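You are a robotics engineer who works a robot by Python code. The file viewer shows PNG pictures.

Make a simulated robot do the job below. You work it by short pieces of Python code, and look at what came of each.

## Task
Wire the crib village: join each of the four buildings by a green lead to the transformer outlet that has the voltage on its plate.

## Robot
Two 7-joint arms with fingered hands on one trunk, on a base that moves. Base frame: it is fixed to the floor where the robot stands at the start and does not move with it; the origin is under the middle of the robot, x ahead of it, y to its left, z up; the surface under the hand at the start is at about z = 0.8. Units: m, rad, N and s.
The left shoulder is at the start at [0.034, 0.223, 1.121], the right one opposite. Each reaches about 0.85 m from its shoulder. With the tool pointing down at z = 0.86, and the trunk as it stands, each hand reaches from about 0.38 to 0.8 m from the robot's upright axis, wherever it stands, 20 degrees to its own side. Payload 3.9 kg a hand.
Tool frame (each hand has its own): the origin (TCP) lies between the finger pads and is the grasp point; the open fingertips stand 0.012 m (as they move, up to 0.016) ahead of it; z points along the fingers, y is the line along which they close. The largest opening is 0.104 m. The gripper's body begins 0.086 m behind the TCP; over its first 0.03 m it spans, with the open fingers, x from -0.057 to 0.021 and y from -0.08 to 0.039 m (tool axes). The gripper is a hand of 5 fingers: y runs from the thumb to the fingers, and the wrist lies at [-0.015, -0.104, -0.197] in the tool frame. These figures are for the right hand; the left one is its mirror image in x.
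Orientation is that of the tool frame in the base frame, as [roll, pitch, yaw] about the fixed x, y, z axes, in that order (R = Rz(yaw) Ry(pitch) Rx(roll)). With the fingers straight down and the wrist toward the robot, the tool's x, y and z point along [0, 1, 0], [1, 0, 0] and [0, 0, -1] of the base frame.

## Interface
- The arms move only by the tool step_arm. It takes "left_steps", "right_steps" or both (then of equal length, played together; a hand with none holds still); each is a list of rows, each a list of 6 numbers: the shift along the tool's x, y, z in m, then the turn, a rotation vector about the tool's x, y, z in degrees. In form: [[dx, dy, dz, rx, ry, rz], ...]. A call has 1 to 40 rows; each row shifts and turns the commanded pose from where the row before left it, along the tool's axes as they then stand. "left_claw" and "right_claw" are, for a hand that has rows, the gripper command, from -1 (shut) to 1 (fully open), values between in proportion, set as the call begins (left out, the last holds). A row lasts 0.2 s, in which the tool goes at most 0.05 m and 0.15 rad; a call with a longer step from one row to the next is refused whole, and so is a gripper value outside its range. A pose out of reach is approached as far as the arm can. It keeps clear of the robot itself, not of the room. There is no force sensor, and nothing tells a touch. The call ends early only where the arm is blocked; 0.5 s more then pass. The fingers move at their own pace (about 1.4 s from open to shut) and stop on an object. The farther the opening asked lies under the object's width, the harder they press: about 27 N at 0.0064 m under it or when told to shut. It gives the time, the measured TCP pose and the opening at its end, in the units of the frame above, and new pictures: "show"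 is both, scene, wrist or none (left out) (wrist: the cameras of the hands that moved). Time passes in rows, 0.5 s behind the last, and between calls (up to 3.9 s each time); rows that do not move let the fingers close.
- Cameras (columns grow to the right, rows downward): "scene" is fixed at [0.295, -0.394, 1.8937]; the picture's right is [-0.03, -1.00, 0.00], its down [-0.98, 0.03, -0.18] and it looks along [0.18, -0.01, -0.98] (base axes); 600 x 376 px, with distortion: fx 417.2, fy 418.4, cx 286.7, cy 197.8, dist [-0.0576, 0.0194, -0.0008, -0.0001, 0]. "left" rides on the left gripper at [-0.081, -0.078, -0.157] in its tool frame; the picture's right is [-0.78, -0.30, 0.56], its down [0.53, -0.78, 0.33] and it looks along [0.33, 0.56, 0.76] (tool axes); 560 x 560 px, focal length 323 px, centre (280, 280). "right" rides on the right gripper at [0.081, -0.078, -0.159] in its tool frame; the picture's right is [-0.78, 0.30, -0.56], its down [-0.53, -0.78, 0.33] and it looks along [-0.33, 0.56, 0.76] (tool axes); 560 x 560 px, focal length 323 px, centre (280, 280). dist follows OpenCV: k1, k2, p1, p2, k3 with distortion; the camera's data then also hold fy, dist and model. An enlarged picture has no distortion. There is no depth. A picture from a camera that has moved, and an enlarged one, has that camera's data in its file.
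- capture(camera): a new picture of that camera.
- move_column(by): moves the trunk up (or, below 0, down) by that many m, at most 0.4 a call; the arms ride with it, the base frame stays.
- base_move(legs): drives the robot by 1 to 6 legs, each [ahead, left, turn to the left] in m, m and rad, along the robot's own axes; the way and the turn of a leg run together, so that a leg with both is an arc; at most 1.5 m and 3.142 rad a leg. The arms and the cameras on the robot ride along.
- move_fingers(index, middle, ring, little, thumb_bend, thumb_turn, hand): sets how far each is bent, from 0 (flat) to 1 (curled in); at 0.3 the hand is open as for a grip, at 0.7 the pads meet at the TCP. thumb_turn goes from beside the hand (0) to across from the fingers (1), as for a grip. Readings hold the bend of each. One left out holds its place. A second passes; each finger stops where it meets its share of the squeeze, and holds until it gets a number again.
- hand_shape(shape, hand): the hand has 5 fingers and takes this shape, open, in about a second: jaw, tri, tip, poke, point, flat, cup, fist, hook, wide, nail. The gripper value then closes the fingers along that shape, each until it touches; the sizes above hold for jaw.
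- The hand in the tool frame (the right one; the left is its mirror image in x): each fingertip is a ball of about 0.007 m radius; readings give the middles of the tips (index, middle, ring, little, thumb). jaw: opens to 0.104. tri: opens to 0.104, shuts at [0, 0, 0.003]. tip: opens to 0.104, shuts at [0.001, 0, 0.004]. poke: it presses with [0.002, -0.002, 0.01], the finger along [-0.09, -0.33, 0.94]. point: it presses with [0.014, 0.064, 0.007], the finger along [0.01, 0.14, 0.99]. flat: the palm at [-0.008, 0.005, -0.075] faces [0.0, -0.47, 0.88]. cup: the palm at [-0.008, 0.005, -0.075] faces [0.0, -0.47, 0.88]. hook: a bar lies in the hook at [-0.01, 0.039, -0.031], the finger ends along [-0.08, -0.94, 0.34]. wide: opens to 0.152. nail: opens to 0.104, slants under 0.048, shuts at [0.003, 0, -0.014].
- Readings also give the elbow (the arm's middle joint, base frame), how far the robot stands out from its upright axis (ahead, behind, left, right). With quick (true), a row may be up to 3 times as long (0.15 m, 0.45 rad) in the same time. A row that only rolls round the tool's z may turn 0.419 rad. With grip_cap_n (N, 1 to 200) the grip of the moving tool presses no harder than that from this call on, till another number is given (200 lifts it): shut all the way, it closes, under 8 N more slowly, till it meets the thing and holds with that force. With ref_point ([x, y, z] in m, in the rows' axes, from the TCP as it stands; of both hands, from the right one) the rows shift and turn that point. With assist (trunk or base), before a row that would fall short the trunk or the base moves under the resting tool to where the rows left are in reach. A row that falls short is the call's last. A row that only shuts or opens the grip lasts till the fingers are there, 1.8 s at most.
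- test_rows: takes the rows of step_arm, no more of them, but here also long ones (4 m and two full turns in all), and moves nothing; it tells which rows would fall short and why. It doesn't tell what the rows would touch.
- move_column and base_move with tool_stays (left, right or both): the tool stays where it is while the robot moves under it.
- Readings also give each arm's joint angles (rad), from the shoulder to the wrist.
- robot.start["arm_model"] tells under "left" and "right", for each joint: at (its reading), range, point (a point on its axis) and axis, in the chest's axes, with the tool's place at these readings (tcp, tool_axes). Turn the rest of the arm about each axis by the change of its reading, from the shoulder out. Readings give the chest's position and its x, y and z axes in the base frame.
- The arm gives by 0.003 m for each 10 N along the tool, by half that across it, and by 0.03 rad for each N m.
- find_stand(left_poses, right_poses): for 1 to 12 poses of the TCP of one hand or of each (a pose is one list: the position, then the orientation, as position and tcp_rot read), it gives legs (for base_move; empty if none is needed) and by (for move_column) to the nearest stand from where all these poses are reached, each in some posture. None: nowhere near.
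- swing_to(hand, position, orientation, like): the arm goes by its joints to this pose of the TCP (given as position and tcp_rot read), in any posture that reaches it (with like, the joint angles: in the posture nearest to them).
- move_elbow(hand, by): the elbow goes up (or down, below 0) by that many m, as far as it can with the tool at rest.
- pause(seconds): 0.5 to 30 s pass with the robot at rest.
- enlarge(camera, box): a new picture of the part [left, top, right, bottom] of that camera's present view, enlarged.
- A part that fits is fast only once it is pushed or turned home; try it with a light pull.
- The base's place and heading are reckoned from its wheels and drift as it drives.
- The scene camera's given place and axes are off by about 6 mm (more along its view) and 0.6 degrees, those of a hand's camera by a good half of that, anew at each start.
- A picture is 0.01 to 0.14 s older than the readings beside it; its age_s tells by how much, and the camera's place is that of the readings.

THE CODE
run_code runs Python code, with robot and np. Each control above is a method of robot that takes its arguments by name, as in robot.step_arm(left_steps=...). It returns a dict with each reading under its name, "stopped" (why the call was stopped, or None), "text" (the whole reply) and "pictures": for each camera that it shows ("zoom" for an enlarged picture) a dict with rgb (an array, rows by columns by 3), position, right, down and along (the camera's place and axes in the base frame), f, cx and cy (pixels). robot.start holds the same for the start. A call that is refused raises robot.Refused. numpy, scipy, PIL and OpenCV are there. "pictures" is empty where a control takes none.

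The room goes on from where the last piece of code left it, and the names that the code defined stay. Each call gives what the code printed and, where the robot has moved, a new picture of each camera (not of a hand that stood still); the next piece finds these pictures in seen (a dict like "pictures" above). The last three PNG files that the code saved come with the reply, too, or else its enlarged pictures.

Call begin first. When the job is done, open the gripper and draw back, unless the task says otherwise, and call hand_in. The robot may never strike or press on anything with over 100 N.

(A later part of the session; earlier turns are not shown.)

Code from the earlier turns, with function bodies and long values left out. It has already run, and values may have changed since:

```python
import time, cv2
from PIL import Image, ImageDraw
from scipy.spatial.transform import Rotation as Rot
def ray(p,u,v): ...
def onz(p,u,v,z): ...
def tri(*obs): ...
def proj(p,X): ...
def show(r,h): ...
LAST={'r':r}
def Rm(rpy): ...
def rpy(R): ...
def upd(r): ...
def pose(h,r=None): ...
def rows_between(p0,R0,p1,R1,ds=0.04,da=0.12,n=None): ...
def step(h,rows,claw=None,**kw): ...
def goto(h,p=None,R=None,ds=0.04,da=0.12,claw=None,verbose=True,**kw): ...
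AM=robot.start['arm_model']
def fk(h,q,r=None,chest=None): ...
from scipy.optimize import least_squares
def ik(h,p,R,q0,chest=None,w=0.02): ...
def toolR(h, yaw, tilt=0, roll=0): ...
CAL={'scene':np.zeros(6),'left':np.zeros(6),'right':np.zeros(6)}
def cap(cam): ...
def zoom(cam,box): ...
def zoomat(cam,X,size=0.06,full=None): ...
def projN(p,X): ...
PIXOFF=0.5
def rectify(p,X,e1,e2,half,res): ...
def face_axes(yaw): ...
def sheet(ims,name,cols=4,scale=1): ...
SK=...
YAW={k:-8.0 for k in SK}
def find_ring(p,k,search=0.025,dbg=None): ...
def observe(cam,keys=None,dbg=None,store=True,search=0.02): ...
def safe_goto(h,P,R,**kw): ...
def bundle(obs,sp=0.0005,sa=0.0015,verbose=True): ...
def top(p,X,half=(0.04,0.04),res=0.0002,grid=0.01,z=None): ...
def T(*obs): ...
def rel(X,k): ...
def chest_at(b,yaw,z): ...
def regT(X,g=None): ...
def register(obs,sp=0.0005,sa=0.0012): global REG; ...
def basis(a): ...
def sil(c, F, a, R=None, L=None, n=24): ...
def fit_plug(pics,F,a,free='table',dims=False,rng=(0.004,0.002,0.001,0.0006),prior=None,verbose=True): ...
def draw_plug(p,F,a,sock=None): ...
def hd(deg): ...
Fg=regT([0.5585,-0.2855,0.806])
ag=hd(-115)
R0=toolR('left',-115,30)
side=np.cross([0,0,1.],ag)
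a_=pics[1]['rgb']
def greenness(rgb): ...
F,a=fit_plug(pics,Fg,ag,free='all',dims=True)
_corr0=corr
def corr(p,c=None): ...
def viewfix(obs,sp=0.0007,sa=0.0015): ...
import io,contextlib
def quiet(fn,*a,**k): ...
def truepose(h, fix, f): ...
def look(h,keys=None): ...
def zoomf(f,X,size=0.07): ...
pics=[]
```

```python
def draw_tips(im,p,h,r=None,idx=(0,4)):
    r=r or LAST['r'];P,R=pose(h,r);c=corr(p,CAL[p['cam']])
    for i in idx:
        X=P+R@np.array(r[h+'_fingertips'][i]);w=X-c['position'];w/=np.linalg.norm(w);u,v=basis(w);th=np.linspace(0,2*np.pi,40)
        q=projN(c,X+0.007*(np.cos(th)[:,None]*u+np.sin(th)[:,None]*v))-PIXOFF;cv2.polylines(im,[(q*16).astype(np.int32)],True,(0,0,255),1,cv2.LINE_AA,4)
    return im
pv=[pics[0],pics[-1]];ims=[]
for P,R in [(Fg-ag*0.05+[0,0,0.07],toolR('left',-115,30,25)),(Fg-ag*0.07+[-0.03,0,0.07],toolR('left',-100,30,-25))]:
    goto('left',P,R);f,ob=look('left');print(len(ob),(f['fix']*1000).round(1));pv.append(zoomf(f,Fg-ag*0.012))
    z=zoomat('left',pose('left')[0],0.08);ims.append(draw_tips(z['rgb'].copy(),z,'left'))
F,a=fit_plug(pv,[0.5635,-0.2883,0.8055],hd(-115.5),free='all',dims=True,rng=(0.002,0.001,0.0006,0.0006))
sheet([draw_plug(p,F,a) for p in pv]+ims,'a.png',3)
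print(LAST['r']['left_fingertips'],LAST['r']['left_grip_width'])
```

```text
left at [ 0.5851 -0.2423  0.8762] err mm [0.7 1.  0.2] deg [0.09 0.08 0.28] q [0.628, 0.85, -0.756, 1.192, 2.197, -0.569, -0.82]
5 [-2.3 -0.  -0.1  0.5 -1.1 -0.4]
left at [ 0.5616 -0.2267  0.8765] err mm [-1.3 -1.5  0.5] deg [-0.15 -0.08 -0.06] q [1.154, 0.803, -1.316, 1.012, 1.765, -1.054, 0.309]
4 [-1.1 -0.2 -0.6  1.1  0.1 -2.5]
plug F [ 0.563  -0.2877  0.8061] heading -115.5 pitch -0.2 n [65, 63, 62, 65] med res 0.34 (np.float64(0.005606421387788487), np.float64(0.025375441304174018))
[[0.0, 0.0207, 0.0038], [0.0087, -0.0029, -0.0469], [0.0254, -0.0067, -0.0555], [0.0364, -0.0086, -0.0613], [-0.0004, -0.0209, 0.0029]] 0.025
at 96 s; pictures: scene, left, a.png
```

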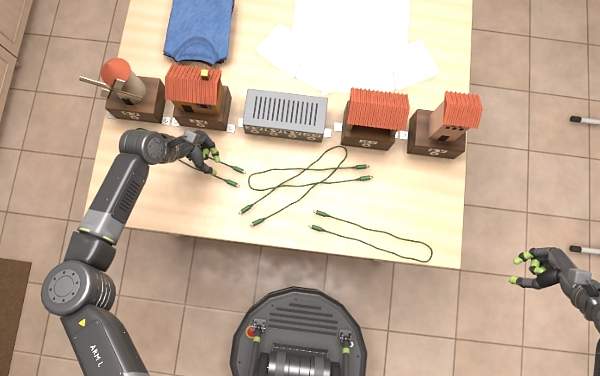

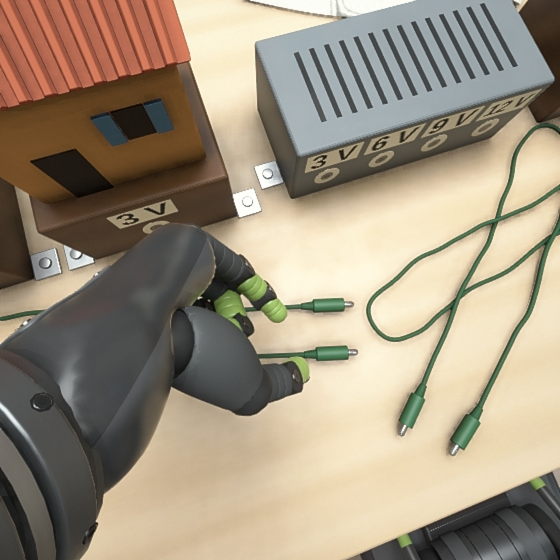

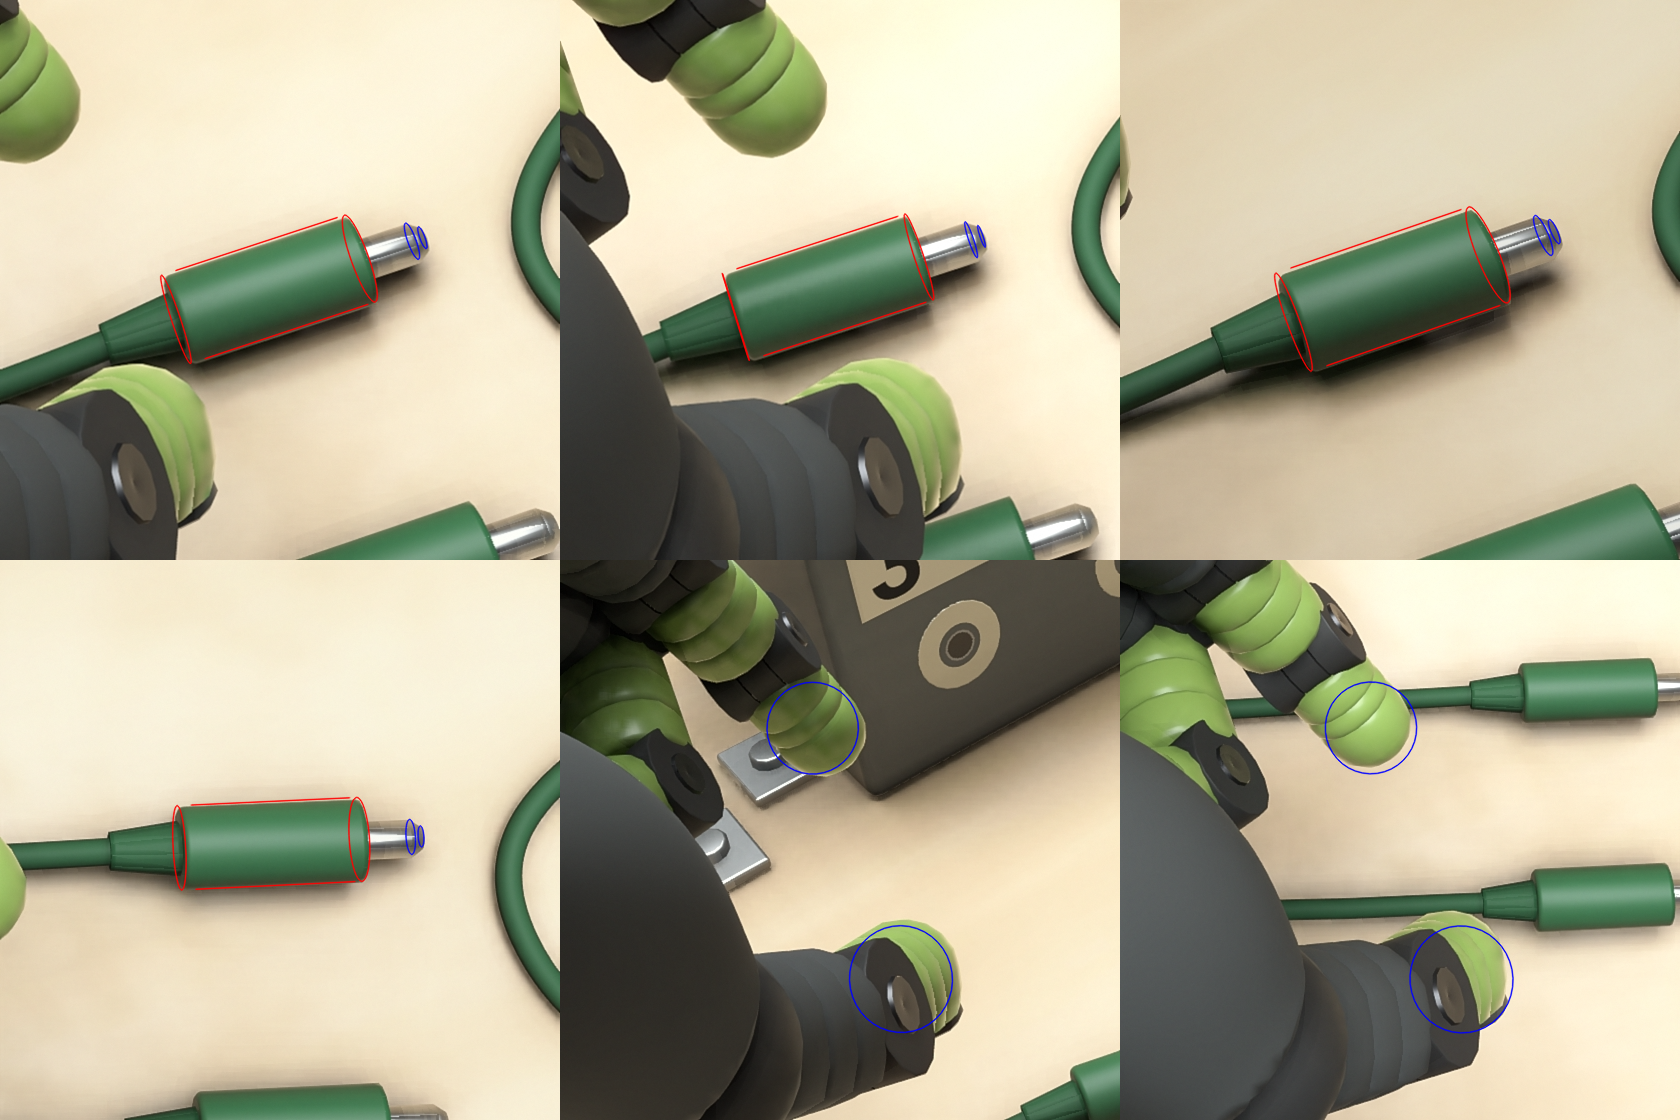

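```python
PR,PLN,PINL,PINR=0.0057,0.0255,0.0095,0.0026
FA1,aA1=F.copy(),a.copy()
goto('left',Fg-ag*0.03+[0,0,0.05],R0)
def tp(h,keys=None):
    f,ob=look(h,keys);return truepose(h,f['fix'],f)
pb,Rb=tp('left');acc=np.zeros(3)
for dp,n in [([0,0,0],1),([0,0,0],3),([0.0002,0,0],1),([0.0002,0,0],1),([0.0005,0,0],1),([0.0005,0,0],1),([0.001,0,0],1),([0.001,0,0],1),([-0.001,0,0],1),([-0.0005,0,0],4),([0,0.0005,0],1),([0,0.0005,0],1),([0,0,0.0005],1),([0,0,0.0005],1),([0,0,-0.0005],1),([0,0,0],1)]:
    step('left',[list(R0.T@np.array(dp))+[0,0,0]]*n);acc+=np.array(dp)*n
    pt,Rt=tp('left',['T3','T6','T9','T12','stable'])
    print(dp,n,'true-cmd',((pt-pb-acc)*1000).round(2),np.degrees(Rot.from_matrix(Rt@Rb.T).as_rotvec()).round(2),'read-cmd',((pose('left')[0]-pb-acc)*1000).round(2))
Image.new('RGB',(8,8)).save('a.png')
```

```text
left at [ 0.5777 -0.2619  0.8555] err mm [ 1.7 -0.4 -0.5] deg [ 0.58 -0.18  0.33] q [0.981, 0.815, -1.182, 1.094, 1.895, -0.74, -0.211]
[0, 0, 0] 1 true-cmd [ 0.67  0.5  -0.09] [-0.15 -0.03 -0.16] read-cmd [-0.88 -1.48 -0.46]
[0, 0, 0] 3 true-cmd [ 0.54  0.61 -0.1 ] [-0.2   0.01 -0.  ] read-cmd [-0.98 -1.38 -0.46]
[0.0002, 0, 0] 1 true-cmd [ 0.36  0.56 -0.07] [-0.19  0.   -0.01] read-cmd [-1.18 -1.38 -0.46]
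[0.0002, 0, 0] 1 true-cmd [ 0.16  0.67 -0.07] [-0.2  0.  -0. ] read-cmd [-1.38 -1.28 -0.46]
[0.0005, 0, 0] 1 true-cmd [-0.65  0.27  0.27] [-0.18  0.09  0.04] read-cmd [-1.48 -0.68 -0.36]
[0.0005, 0, 0] 1 true-cmd [-0.67 -0.49  0.56] [-0.28 -0.15 -0.16] read-cmd [-1.48 -1.38 -0.06]
[0.001, 0, 0] 1 true-cmd [0.67 0.67 1.95] [-0.22 -0.02  0.05] read-cmd [-0.78 -0.88  1.14]
[0.001, 0, 0] 1 true-cmd [-1.45  2.37  1.43] [-0.1   0.1  -0.04] read-cmd [-2.88  0.82  0.64]
[-0.001, 0, 0] 1 true-cmd [-0.25  2.06  1.47] [-0.13  0.   -0.06] read-cmd [-1.78  0.72  0.84]
[-0.0005, 0, 0] 4 true-cmd [-1.85 -0.12 -0.  ] [-0.12  0.02 -0.13] read-cmd [-2.88 -0.98 -0.06]
[0, 0.0005, 0] 1 true-cmd [-1.18  2.11  1.09] [-0.11  0.04 -0.06] read-cmd [-2.38 -0.18  0.84]
[0, 0.0005, 0] 1 true-cmd [-0.31  0.16  0.71] [-0.03  0.06 -0.  ] read-cmd [-2.58 -0.68  0.54]
[0, 0, 0.0005] 1 true-cmd [-0.18  0.03  0.37] [-0.08 -0.03 -0.  ] read-cmd [-2.48 -0.78  0.24]
[0, 0, 0.0005] 1 true-cmd [-0.16 -0.04 -0.1 ] [-0.08 -0.03 -0.01] read-cmd [-2.48 -0.88 -0.26]
[0, 0, -0.0005] 1 true-cmd [-0.16  0.01  0.42] [-0.07 -0.04 -0.01] read-cmd [-2.48 -0.88  0.24]
[0, 0, 0] 1 true-cmd [-0.17  0.01  0.4 ] [-0.07 -0.03 -0.01] read-cmd [-2.48 -0.88  0.24]
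at 105 s; pictures: scene, left, a.png
```

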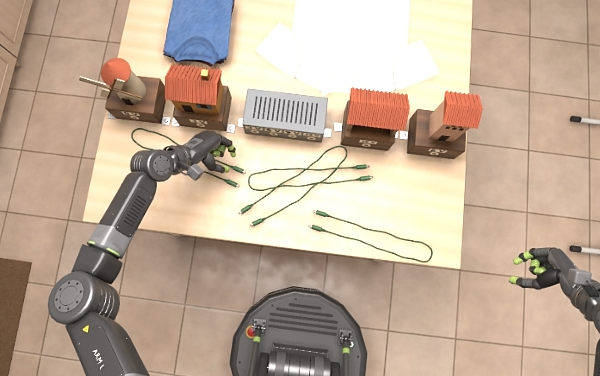

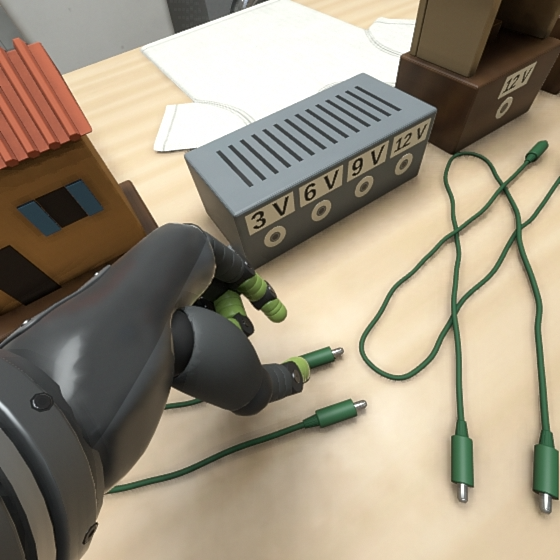

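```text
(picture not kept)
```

```python
CMD={}
_step0=step
def step(h,rows,claw=None,**kw):
    r=_step0(h,rows,claw,**kw)
    if h in CMD:
        if r['stopped']: CMD[h]=list(pose(h))
        else:
            p,R=CMD[h]
            for w in rows: p=p+R@np.array(w[:3]);R=R@Rot.from_rotvec(np.radians(w[3:])).as_matrix()
            CMD[h]=[p,R]
    return r
def sync(h,gain=0.4,keys=None,verbose=True):
    f,ob=look(h,keys);pt,Rt=truepose(h,f['fix'],f)
    if h not in CMD or np.linalg.norm(CMD[h][0]-pt)>0.008: CMD[h]=[pt,Rt]
    p,R=CMD[h];e=Rot.from_matrix(Rt@R.T).as_rotvec()
    if verbose: print(h,'true',pt,'rings',len(ob),'true-cmd',((pt-p)*1000).round(1),np.degrees(e).round(2))
    CMD[h]=[p+gain*(pt-p),Rot.from_rotvec(gain*e).as_matrix()@R]
    f['P'],f['R']=pt,Rt
    return f
def cgo(h,p=None,R=None,ds=0.04,da=0.12,claw=None,n=None,test=False,**kw):
    p0,R0=CMD[h];p=p0 if p is None else np.array(p,float);R=R0 if R is None else R
    rows=rows_between(p0,R0,p,R,ds,da,n)
    if test:
        t=robot.test_rows(**{h+'_steps':rows[:40]})['text']
        if not t.startswith('every row'): print('NOT REACHED',t);raise RuntimeError('reach')
    return step(h,rows,claw,**kw)
CMD['left']=[pb+acc+np.array([-0.4,0.6,0.5])*1e-3,Rot.from_rotvec(np.radians([-0.14,0,-0.04])).as_matrix()@Rb]
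TIP=np.array([0,0,0.0035])
Rg=toolR('left',-115.5,30)
G=FA1-aA1*0.0165;G[2]=0.807
cgo('left',G-Rg@TIP+[0,0,0.02],Rg);f=sync('left')
cgo('left',G-Rg@TIP+[0,0,0.004],Rg,ds=0.005);f=sync('left')
print(f['P']+f['R']@TIP-G, LAST['r']['left_fingertips'])
z=zoomf(f,G,0.08);zs=zoomat('scene',G,0.1)
sheet([draw_tips(draw_plug(z,FA1,aA1),z,'left'),zs['rgb']],'a.png',2)
```

```text
left true [ 0.572  -0.2696  0.8314] rings 5 true-cmd [1.1 1.7 1.3] [-0.03 -0.02 -0.22]
left true [ 0.5705 -0.2715  0.8133] rings 5 true-cmd [-0.4 -0.2 -0.8] [-0.18  0.14 -0.33]
[-0.0004 -0.0002  0.0032] [[0.0, 0.0207, 0.0038], [0.0087, -0.0029, -0.0469], [0.0254, -0.0067, -0.0555], [0.0364, -0.0086, -0.0613], [-0.0004, -0.0209, 0.0029]]
at 107 s; pictures: scene, left, a.png
```

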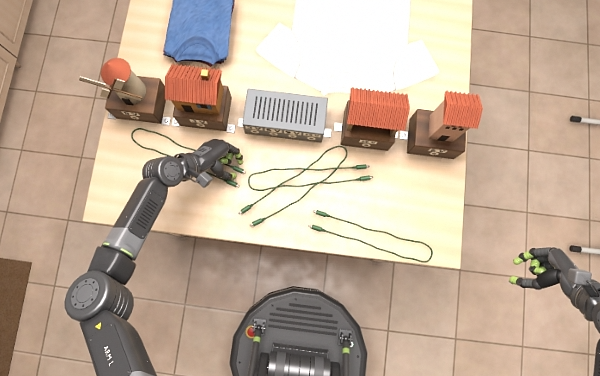

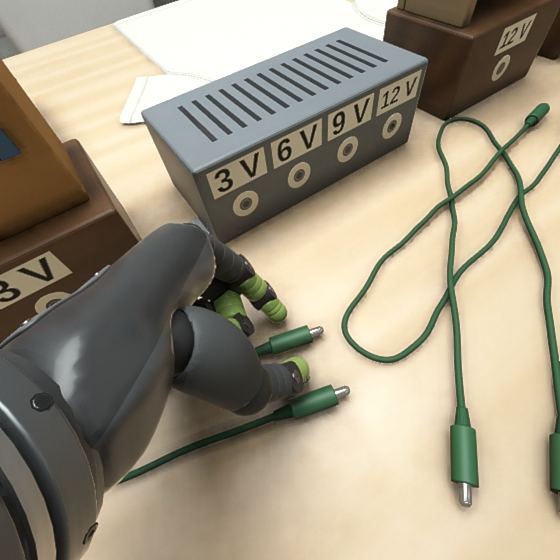

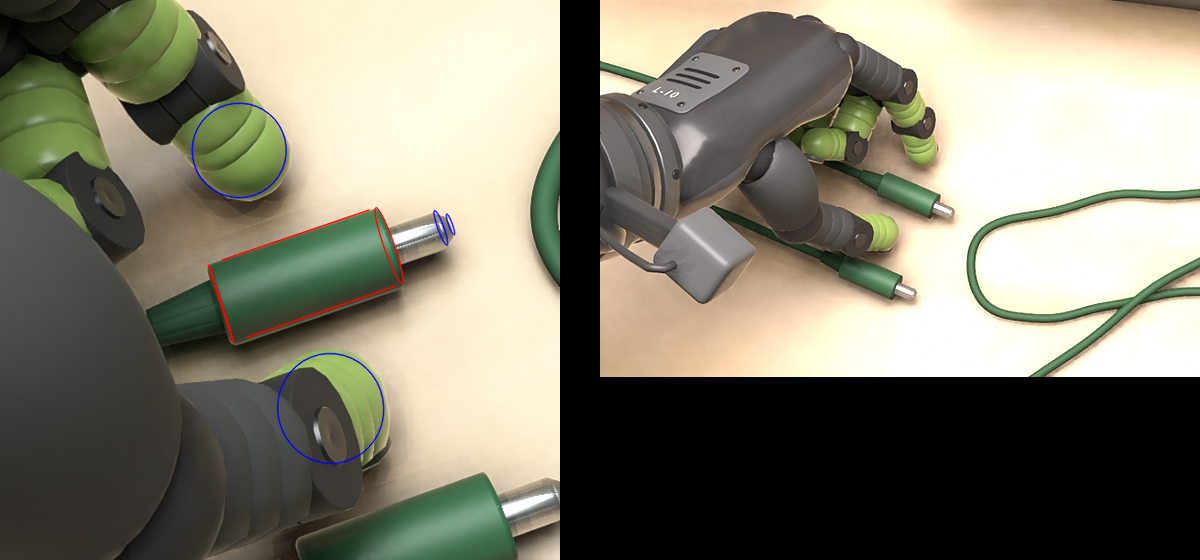

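```python
step('left',[[0]*6]*2,claw=-0.64);print(LAST['r']['left_fingertips'],LAST['r']['left_grip_width'])
for dz in [0.002,0.0005,-0.001]:
    cgo('left',G-Rg@TIP+[0,0,dz],Rg);f=sync('left',gain=0);r=LAST['r']
    print(dz,((f['P']+f['R']@TIP-G)*1000).round(1),r['left_fingertips'][0],r['left_fingertips'][4],r['left_bend'])
z=zoomf(f,G,0.06);zs=zoomat('scene',G,0.1)
sheet([draw_tips(draw_plug(z,FA1,aA1),z,'left'),zs['rgb']],'a.png',2)
```

```text
[[-0.0011, 0.0099, 0.0026], [0.0088, -0.0034, -0.0531], [0.0255, -0.0069, -0.0601], [0.0365, -0.0073, -0.0674], [-0.0009, -0.011, 0.0013]] 0.013
left true [ 0.5717 -0.2721  0.8139] rings 5 true-cmd [ 0.8 -0.8  1.9] [-0.15 -0.01 -0.25]
0.002 [ 0.8 -0.8  3.9] [-0.0001, 0.0162, 0.0037] [-0.0002, -0.015, 0.0034] [0.62, 0.94, 0.96, 0.97, 0.64, 1.0]
left true [ 0.5716 -0.272   0.8139] rings 5 true-cmd [ 0.7 -0.7  3.4] [-0.09 -0.11 -0.24]
0.0005 [ 0.7 -0.7  3.9] [-0.0001, 0.0162, 0.0037] [-0.0002, -0.0176, 0.0026] [0.62, 0.93, 0.95, 0.96, 0.62, 1.0]
left true [ 0.5722 -0.2721  0.8138] rings 5 true-cmd [ 1.3 -0.8  4.7] [-0.18 -0.06 -0.34]
-0.001 [ 1.3 -0.8  3.7] [-0.0001, 0.0162, 0.0037] [-0.001, -0.0177, 0.0032] [0.62, 0.93, 0.95, 0.96, 0.62, 1.0]
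at 110 s; pictures: scene, left, a.png
```

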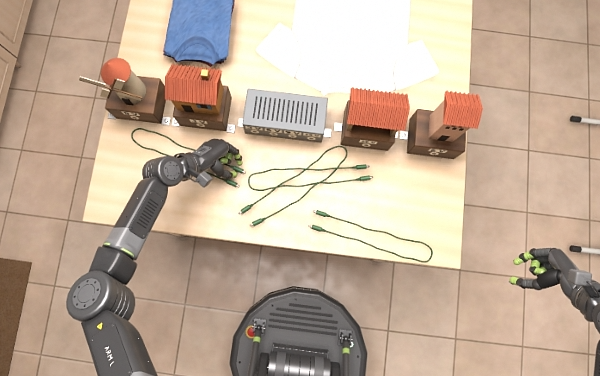

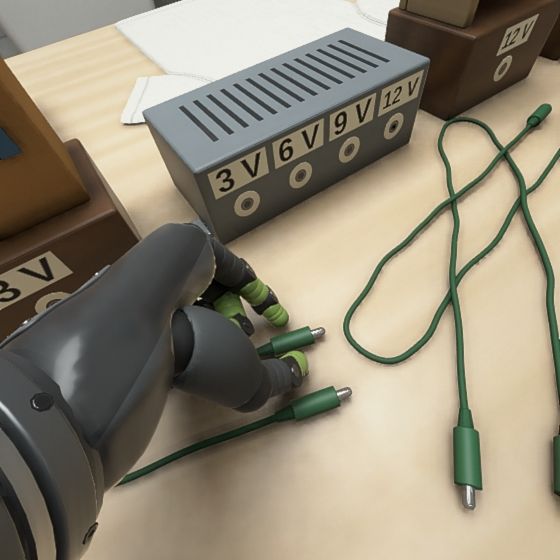

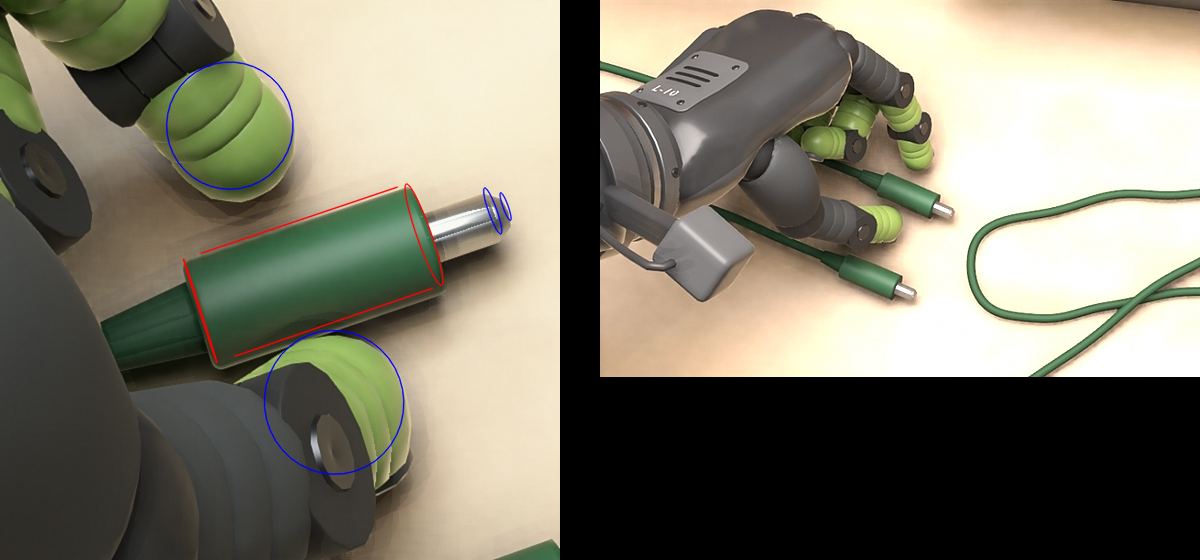

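```python
cgo('left',G-Rg@TIP+[0,0,0.0045],Rg);f=sync('left',gain=0.2)
def campose(h):
    s=1 if h=='right' else -1
    r=np.array([-0.78,0.30*s,-0.56*s]);dn=np.array([-0.53*s,-0.78,0.33]);al=np.array([-0.33*s,0.56,0.76])
    U,_,Vt=np.linalg.svd(np.c_[r,dn,al]);return np.array([0.081*s,-0.078,-0.158]),U@Vt
def spheres(h,P,R,pts=None):
    s=1 if h=='right' else -1
    L=[((0,0,-0.005),0.035),((-0.02,0.015,-0.05),0.05),((-0.015,-0.02,-0.095),0.05),((-0.015,-0.06,-0.14),0.05),((-0.015,-0.104,-0.197),0.06),((0.087,-0.088,-0.172),0.03),((0.04,-0.085,-0.165),0.025)]
    out=[(P+R@(np.array(c)*[s,1,1]),r) for c,r in L]
    if pts is not None:
        for t in (0.2,0.4,0.6,0.8,1.0): out.append((pts[5]+(pts[3]-pts[5])*t,0.055))
    return out
def clearance(h,P,R,pts=None,other=True):
    d,_,_=face_axes(YAW['T3']);m=[]
    o='left' if h=='right' else 'right'
    so=spheres(o,*pose(o),fk(o,LAST['r'][o+'_joint angles'])[2]) if other else []
    for c,r in spheres(h,P,R,pts):
        dep=(c-SK['T3'])@d
        m.append(max(c[2]-0.80-r,-0.31-dep-r));m.append(max(-dep-r,c[2]-1.07-r))
        for c2,r2 in so: m.append(np.linalg.norm(c-c2)-r-r2)
    return np.array(m)
def plan_view(h,X,dirn,dist=0.35,margin=0.04,seeds=5,wd=3):
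    cp,CA=campose(h);dirn=np.array(dirn,float);dirn/=np.linalg.norm(dirn);q0=np.array(LAST['r'][h+'_joint angles']);rg=np.array(AM[h]['range'])
    lo,hi=rg[:,0]+0.2,rg[:,1]-0.2;best=None;rs=np.random.RandomState(1);s=1 if h=='right' else -1
    lo[3]=0.5
    def f(q):
        P,R,pts=fk(h,q);C=P+R@cp;v=(R@CA).T@(X-C);zz=max(v[2],0.03);u,w=s*v[0]/zz,v[1]/zz;dd=np.linalg.norm(C-X)
        res=[max(0,u+0.2)*3,max(0,-0.7-u)*3,max(0,abs(w)-0.65)*3,max(0,0.1-v[2])*20]
        res+=list(wd*((C-X)/dd-dirn))+[2*(dd-dist)]+list(20*np.maximum(0,margin-clearance(h,P,R,pts)))+list(0.05*(q-q0))
        return np.array(res)
    for i in range(seeds):
        s_=least_squares(f,np.clip(q0+(rs.randn(7)*0.6 if i else 0),lo+.01,hi-.01),bounds=(lo,hi),max_nfev=40)
        if best is None or s_.cost<best.cost: best=s_
    P,R,pts=fk(h,best.x);C=P+R@cp
    print('view cost %.3f'%best.cost,'q',best.x.round(2),'P',P,'cam',C,'dir',((C-X)/np.linalg.norm(C-X)).round(2),'dist %.2f'%np.linalg.norm(C-X),'clear %.3f'%clearance(h,P,R,pts).min())
    return P,R,best.x
def path_clear(h,P,R,n=12):
    p0,R0=pose(h);rv=Rot.from_matrix(R0.T@R).as_rotvec()
    return min(clearance(h,p0+(P-p0)*t,R0@Rot.from_rotvec(rv*t).as_matrix()).min() for t in np.linspace(0,1,n))
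Pv,Rv,qv=plan_view('right',G,[-0.45,-0.88,0.13],0.38)
print(path_clear('right',Pv,Rv),Rv)
print(robot.test_rows(right_steps=rows_between(*pose('right'),Pv,Rv))['text'])
```

```text
left true [ 0.5694 -0.2722  0.8138] rings 5 true-cmd [-1.5 -0.9 -0.7] [ 0.03  0.09 -0.4 ]
view cost 0.008 q [ 0.12  0.15 -0.3   1.55  1.71 -1.33  1.94] P [ 0.3419 -0.4482  0.9223] cam [ 0.3878 -0.6293  0.8704] dir [-0.45 -0.88  0.16] dist 0.41 clear 0.039
0.038579991753013104 [[ 0.9402 -0.1877  0.2844]
 [-0.1176  0.6048  0.7876]
 [-0.32   -0.7739  0.5465]]
every row is in reach
right fingertips at the last pose, as now bent (base frame): [[0.339, -0.431, 0.906], [0.321, -0.487, 0.9], [0.304, -0.492, 0.905], [0.292, -0.497, 0.905], [0.347, -0.46, 0.942]]
at 111 s; pictures: scene, 532_zoom.png, 533_zoom.png, 534_zoom.png
```

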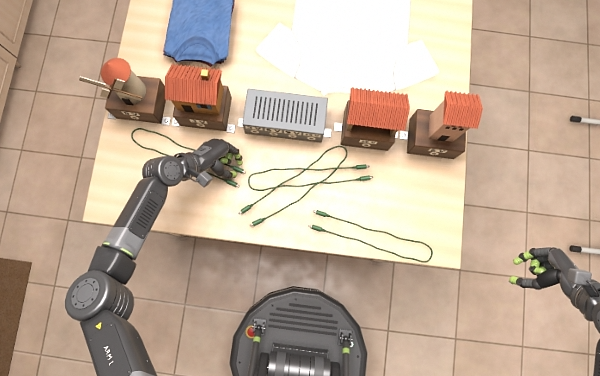

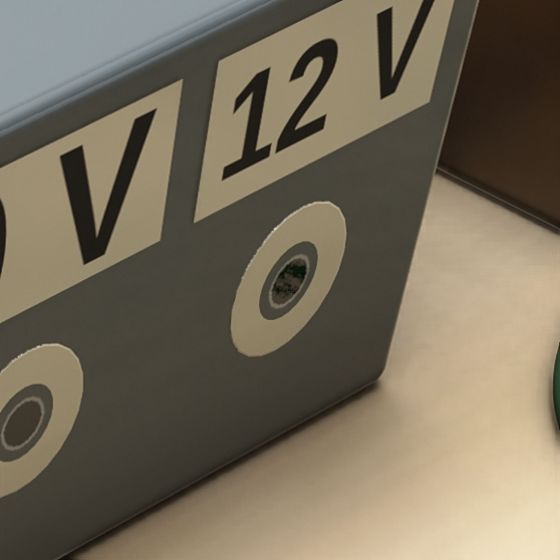

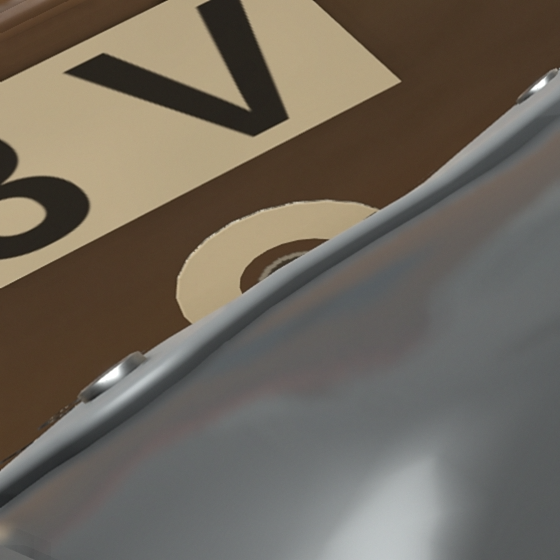

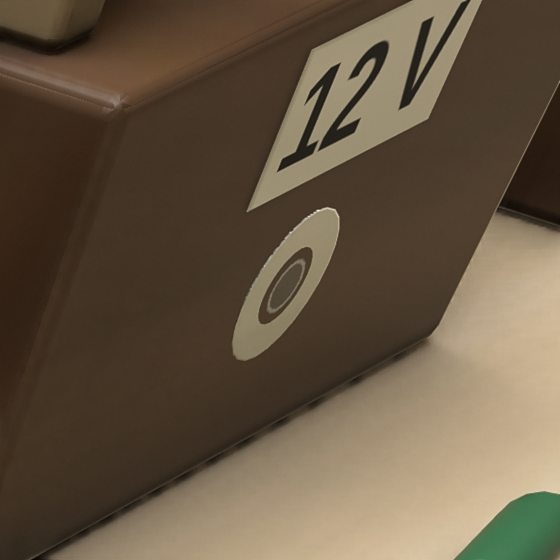

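```python
goto('right',Pv+[0,0,0.06],Rv);print(LAST['r']['right_elbow'],fk('right',LAST['r']['right_joint angles'])[2][5])
goto('right',Pv+[0,0,0.0],Rv);print(LAST['r']['right_elbow'],fk('right',LAST['r']['right_joint angles'])[2][5])
def upright(im,p):
    c=corr(p);ang=np.degrees(np.arctan2(c['right'][2],-c['down'][2]));H,W=im.shape[:2]
    return cv2.warpAffine(im,cv2.getRotationMatrix2D((W/2,H/2),ang,1),(W,H))
fr,ob=look('right');print(len(ob),fr['fix'])
z1=zoomf(fr,G,0.05);z2=zoomf(fr,G+[0,0,0.02],0.2)
sheet([upright(draw_plug(z1,FA1,aA1),z1),upright(z2['rgb'],z2)],'a.png',2,1.5)
```

```text
right at [ 0.3433 -0.447   0.981 ] err mm [ 1.4  1.2 -1.3] deg [-0.07 -0.09 -0.24] q [0.154, 0.227, -0.354, 1.73, 1.737, -1.244, 2.126]
[-0.0029, -0.7262, 0.9145] [ 0.29   -0.6625  0.959 ]
right at [ 0.3411 -0.45    0.9231] err mm [-0.8 -1.8  0.8] deg [ 0.26  0.33 -0.05] q [0.138, 0.223, -0.386, 1.56, 1.791, -1.248, 1.936]
[-0.005, -0.7236, 0.9121] [ 0.289  -0.6632  0.9008]
0 [0. 0. 0. 0. 0. 0.]
at 116 s; pictures: scene, right, a.png
```

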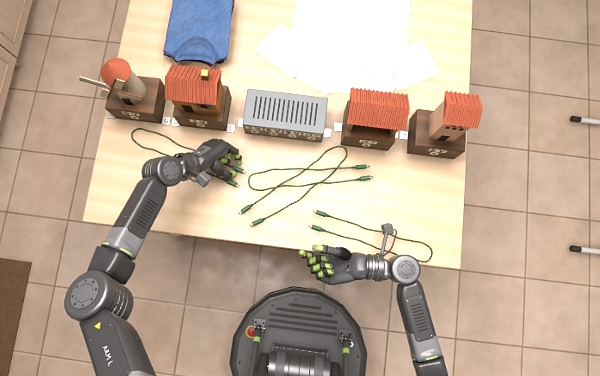

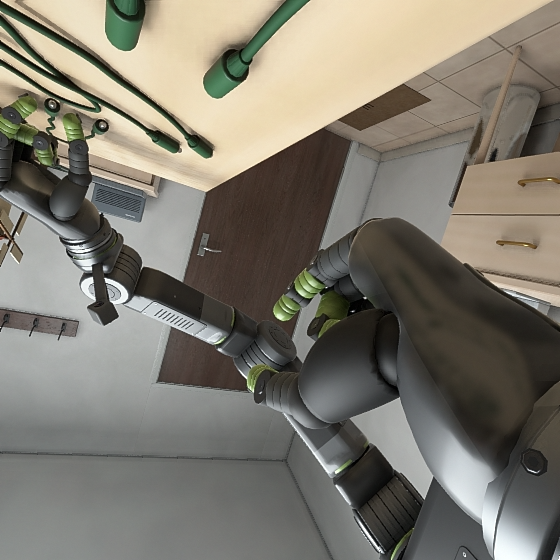

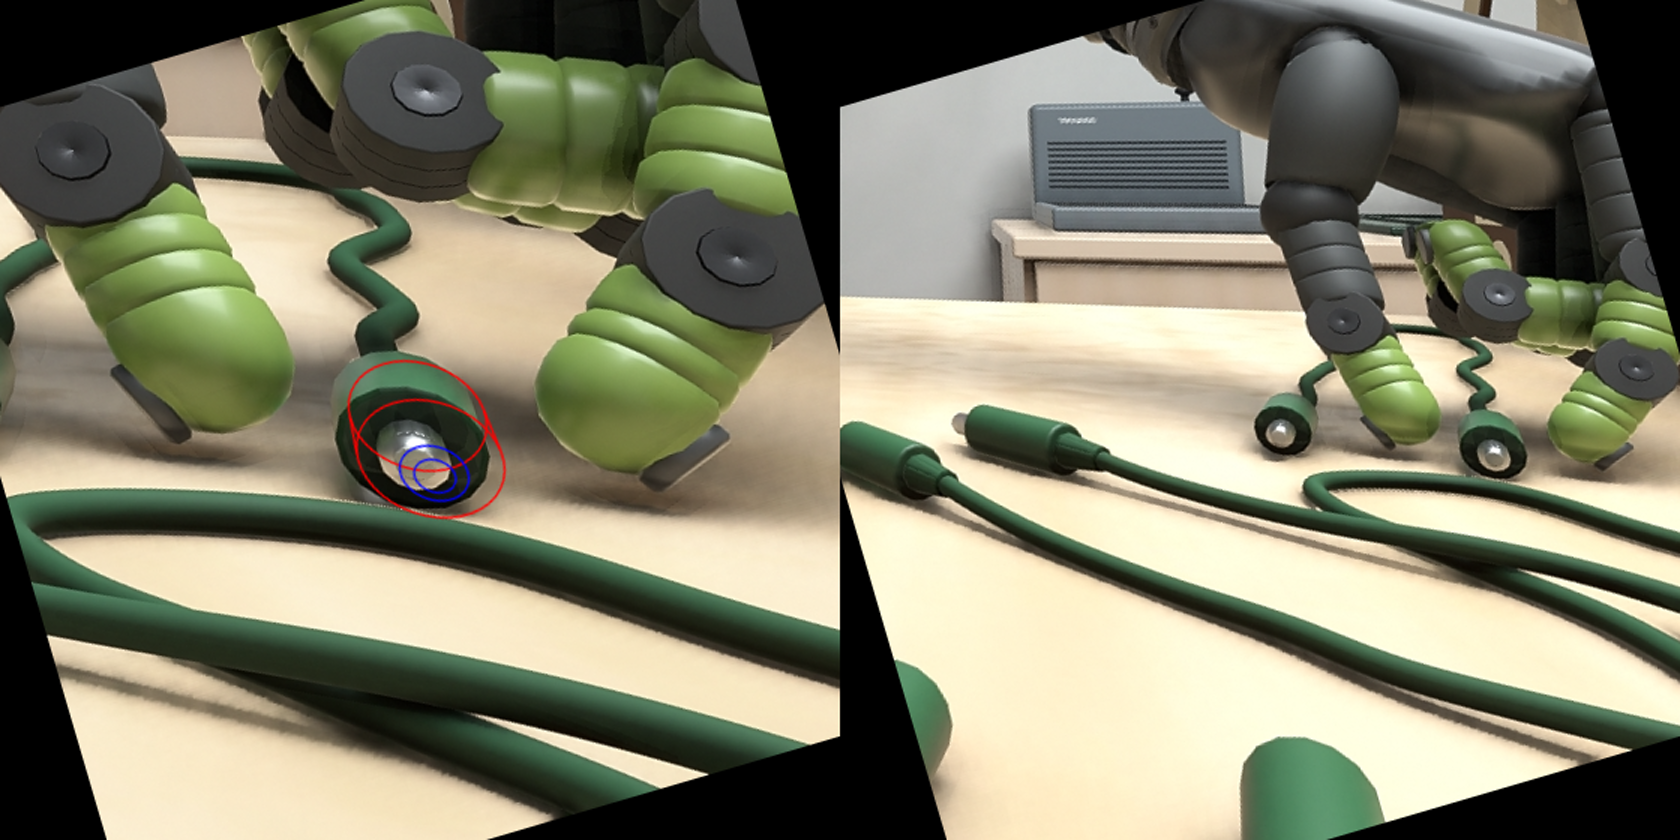

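```python
def both(X,h='left',size=0.05,F=None,a=None,sock=None,name='a.png'):
    o='left' if h=='right' else 'right';ims=[];ps=[]
    for cam in (h,o):
        z=zoomat(cam,X,size);ps.append(z)
        if z is None: continue
        im=z['rgb'] if F is None else draw_plug(z,F,a,sock)
        ims.append(upright(im,z) if cam==o else im)
    if name: sheet(ims,name,2,1.3)
    return ims
def fing(h):
    r=LAST['r'];print('w',r[h+'_grip_width'],'tips',r[h+'_fingertips'][0],r[h+'_fingertips'][4],'bend',r[h+'_bend'])
r=step('left',[[0]*6]*1,claw=-1,grip_cap_n=6);fing('left');print(r['text'][:300])
i1=both(G,name=None)
step('left',[[0]*6]*5);fing('left')
i2=both(G,name=None)
sheet(i1+i2,'a.png',2)
```

```text
w 0.007 tips [-0.002, 0.0047, 0.0028] [-0.0008, -0.006, 0.0006] bend [0.71, 1.0, 1.0, 1.0, 0.67, 1.0]
t: 118.5
left_position: [0.5692, -0.273, 0.8162]
left_tcp_rot: [3.139, 0.527, 1.119]
left_grip_width: 0.007
left_shape: tip
left_bend: [0.71, 1.0, 1.0, 1.0, 0.67, 1.0]
left_fingertips: [[-0.002, 0.0047, 0.0028], [0.0083, -0.003, -0.0575], [0.0256, -0.0061, -0.0653], [0.0373, -0.0062, -0.0702], [-0.0
w 0.007 tips [-0.0021, 0.0051, 0.0018] [-0.003, -0.0055, 0.001] bend [0.71, 0.99, 1.0, 1.0, 0.68, 1.0]
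at 120 s; pictures: scene, left, a.png
```

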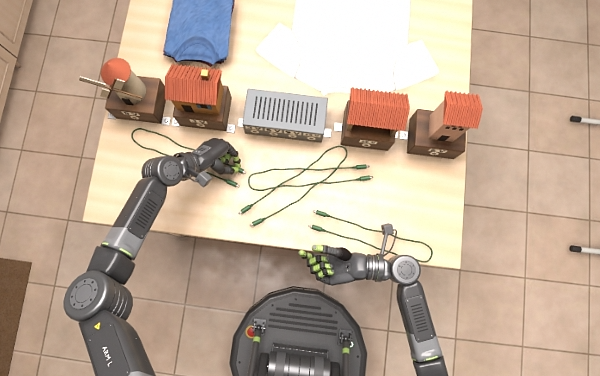

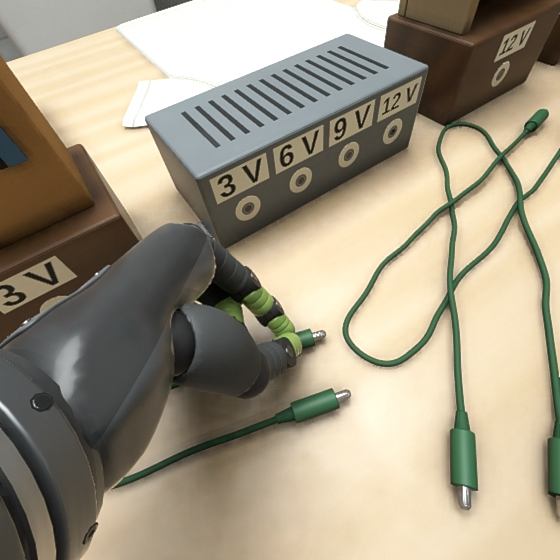

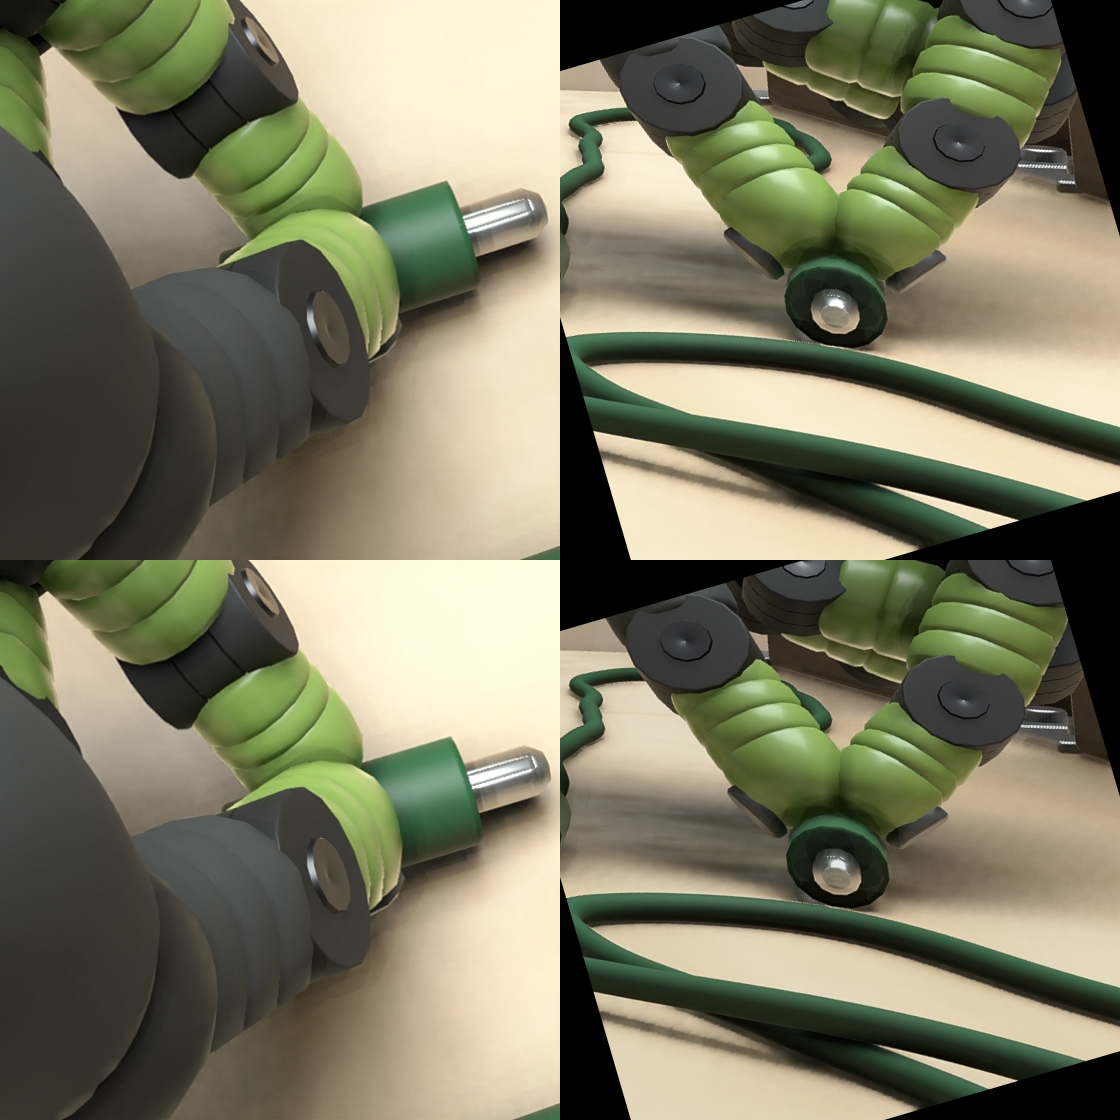

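```python
step('left',[[0]*6]*3,claw=-0.5)
cgo('left',CMD['left'][0]+[0,0,0.03],ds=0.01)
cgo('left',CMD['left'][0]+[-0.02,0,0.02],ds=0.02)
upd(robot.hand_shape(shape='nail',hand='left'))
ims=[]
for c in (-0.55,-0.78):
    step('left',[[0]*6]*8,claw=c,grip_cap_n=20);fing('left');print(LAST['r']['left_fingertips'])
    P,R=pose('left');X=P+R@[0,0,-0.014]
    z=zoomat('right',X,0.06);ims.append(upright(z['rgb'],z))
    z=zoomat('right',X+[0,0,0.02],0.16);ims.append(upright(z['rgb'],z))
    z=zoomat('left',X,0.06);ims.append(z['rgb'])
sheet(ims,'a.png',3)
```

```text
w 0.0233 tips [-0.0023, 0.0193, -0.0142] [-0.0024, -0.019, -0.0148] bend [0.71, 0.93, 0.95, 0.96, 0.5, 1.0]
[[-0.0023, 0.0193, -0.0142], [0.0088, -0.0047, -0.0467], [0.025, -0.0069, -0.0551], [0.0371, -0.0082, -0.0621], [-0.0024, -0.019, -0.0148]]
w 0.0114 tips [-0.0035, 0.0127, -0.0131] [-0.0021, -0.0134, -0.0148] bend [0.73, 0.93, 0.95, 0.96, 0.5, 1.0]
[[-0.0035, 0.0127, -0.0131], [0.0088, -0.0047, -0.0467], [0.025, -0.0069, -0.0551], [0.0362, -0.0079, -0.0625], [-0.0021, -0.0134, -0.0148]]
at 130 s; pictures: scene, left, a.png
```

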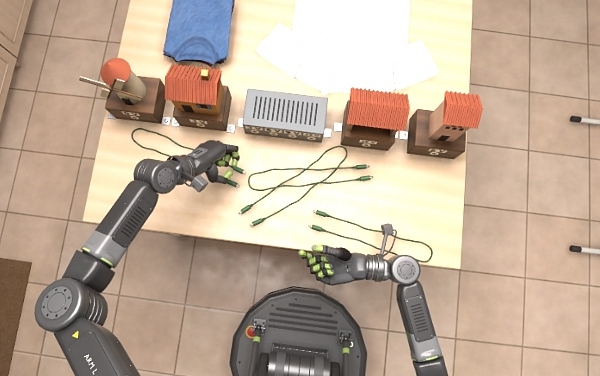

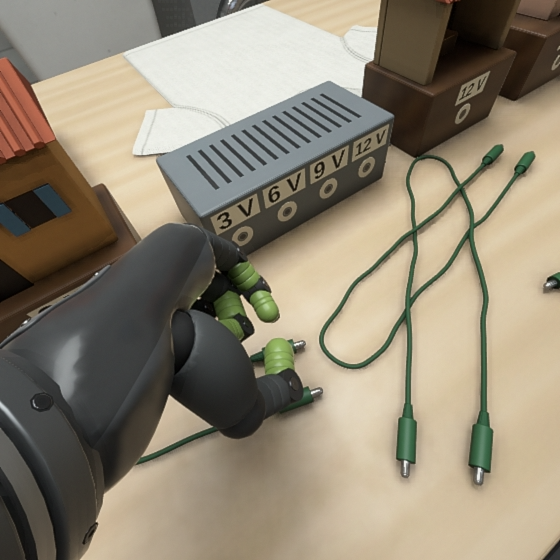

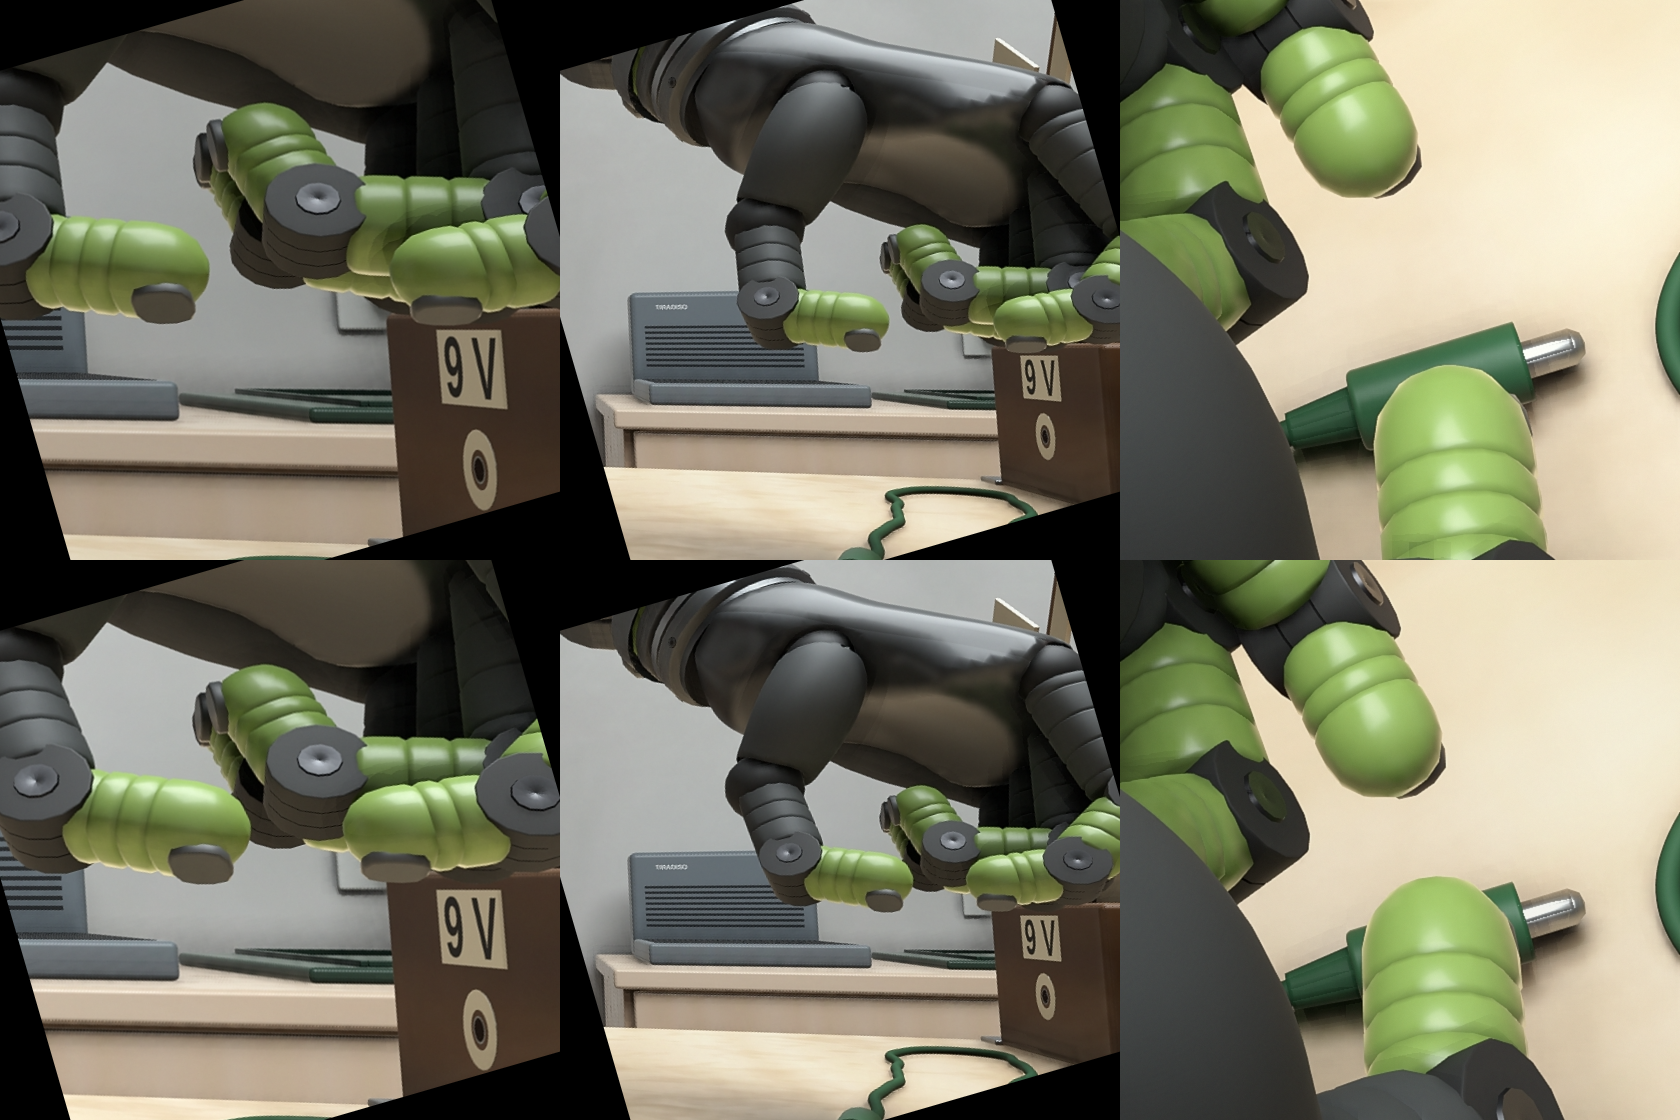

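```python
upd(robot.hand_shape(shape='tip',hand='left'));step('left',[[0]*6]*6,claw=-0.6);fing('left')
Rg=toolR('left',-115.5,10)
cgo('left',G-Rg@TIP+[0,0,0.05]-aA1*0.02,Rg,test=True);f=sync('left')
z=zoomf(f,FA1-aA1*0.012);FA1,aA1=fit_plug([z],FA1,aA1)
G=FA1-aA1*0.0165;G[2]=0.807
cgo('left',G-Rg@TIP+[0,0,0.015],Rg);f=sync('left')
def descend(h,P,R,dzs):
    for dz in dzs:
        cgo(h,P+[0,0,dz],R,ds=0.005);f=sync(h,gain=0,verbose=False);e=f['P']-CMD[h][0]
        print('dz %.4f'%dz,'true-goal',((f['P']-P)*1000).round(1))
        if e[2]>0.0018: break
    return f
f=descend('left',G-Rg@TIP,Rg,[0.005,0.003,0.0015,0.0,-0.001]);fing('left')
both(G,F=FA1,a=aA1);
```

```text
w 0.0212 tips [0.0005, 0.0168, 0.0043] [0.0001, -0.0189, 0.0028] bend [0.62, 0.93, 0.95, 0.96, 0.62, 1.0]
left true [ 0.5794 -0.2565  0.8616] rings 4 true-cmd [ 0.4 -2.3  1.1] [-0.23  0.08 -0.19]
plug F [ 0.5618 -0.2879  0.8061] heading -117.8 pitch -0.2 n [64] med res 0.56 
left true [ 0.5696 -0.2739  0.8257] rings 4 true-cmd [-0.1 -1.2  0.2] [-0.17  0.07  0.08]
dz 0.0050 true-goal [-0.   1.5  5.5]
dz 0.0030 true-goal [-1.2 -0.5  2.9]
dz 0.0015 true-goal [0.4 0.3 2. ]
dz 0.0000 true-goal [0.4 0.1 2. ]
w 0.0215 tips [0.0005, 0.0168, 0.0043] [0.0001, -0.0189, 0.0028] bend [0.62, 0.93, 0.95, 0.96, 0.62, 1.0]
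at 139 s; pictures: scene, left, a.png
```

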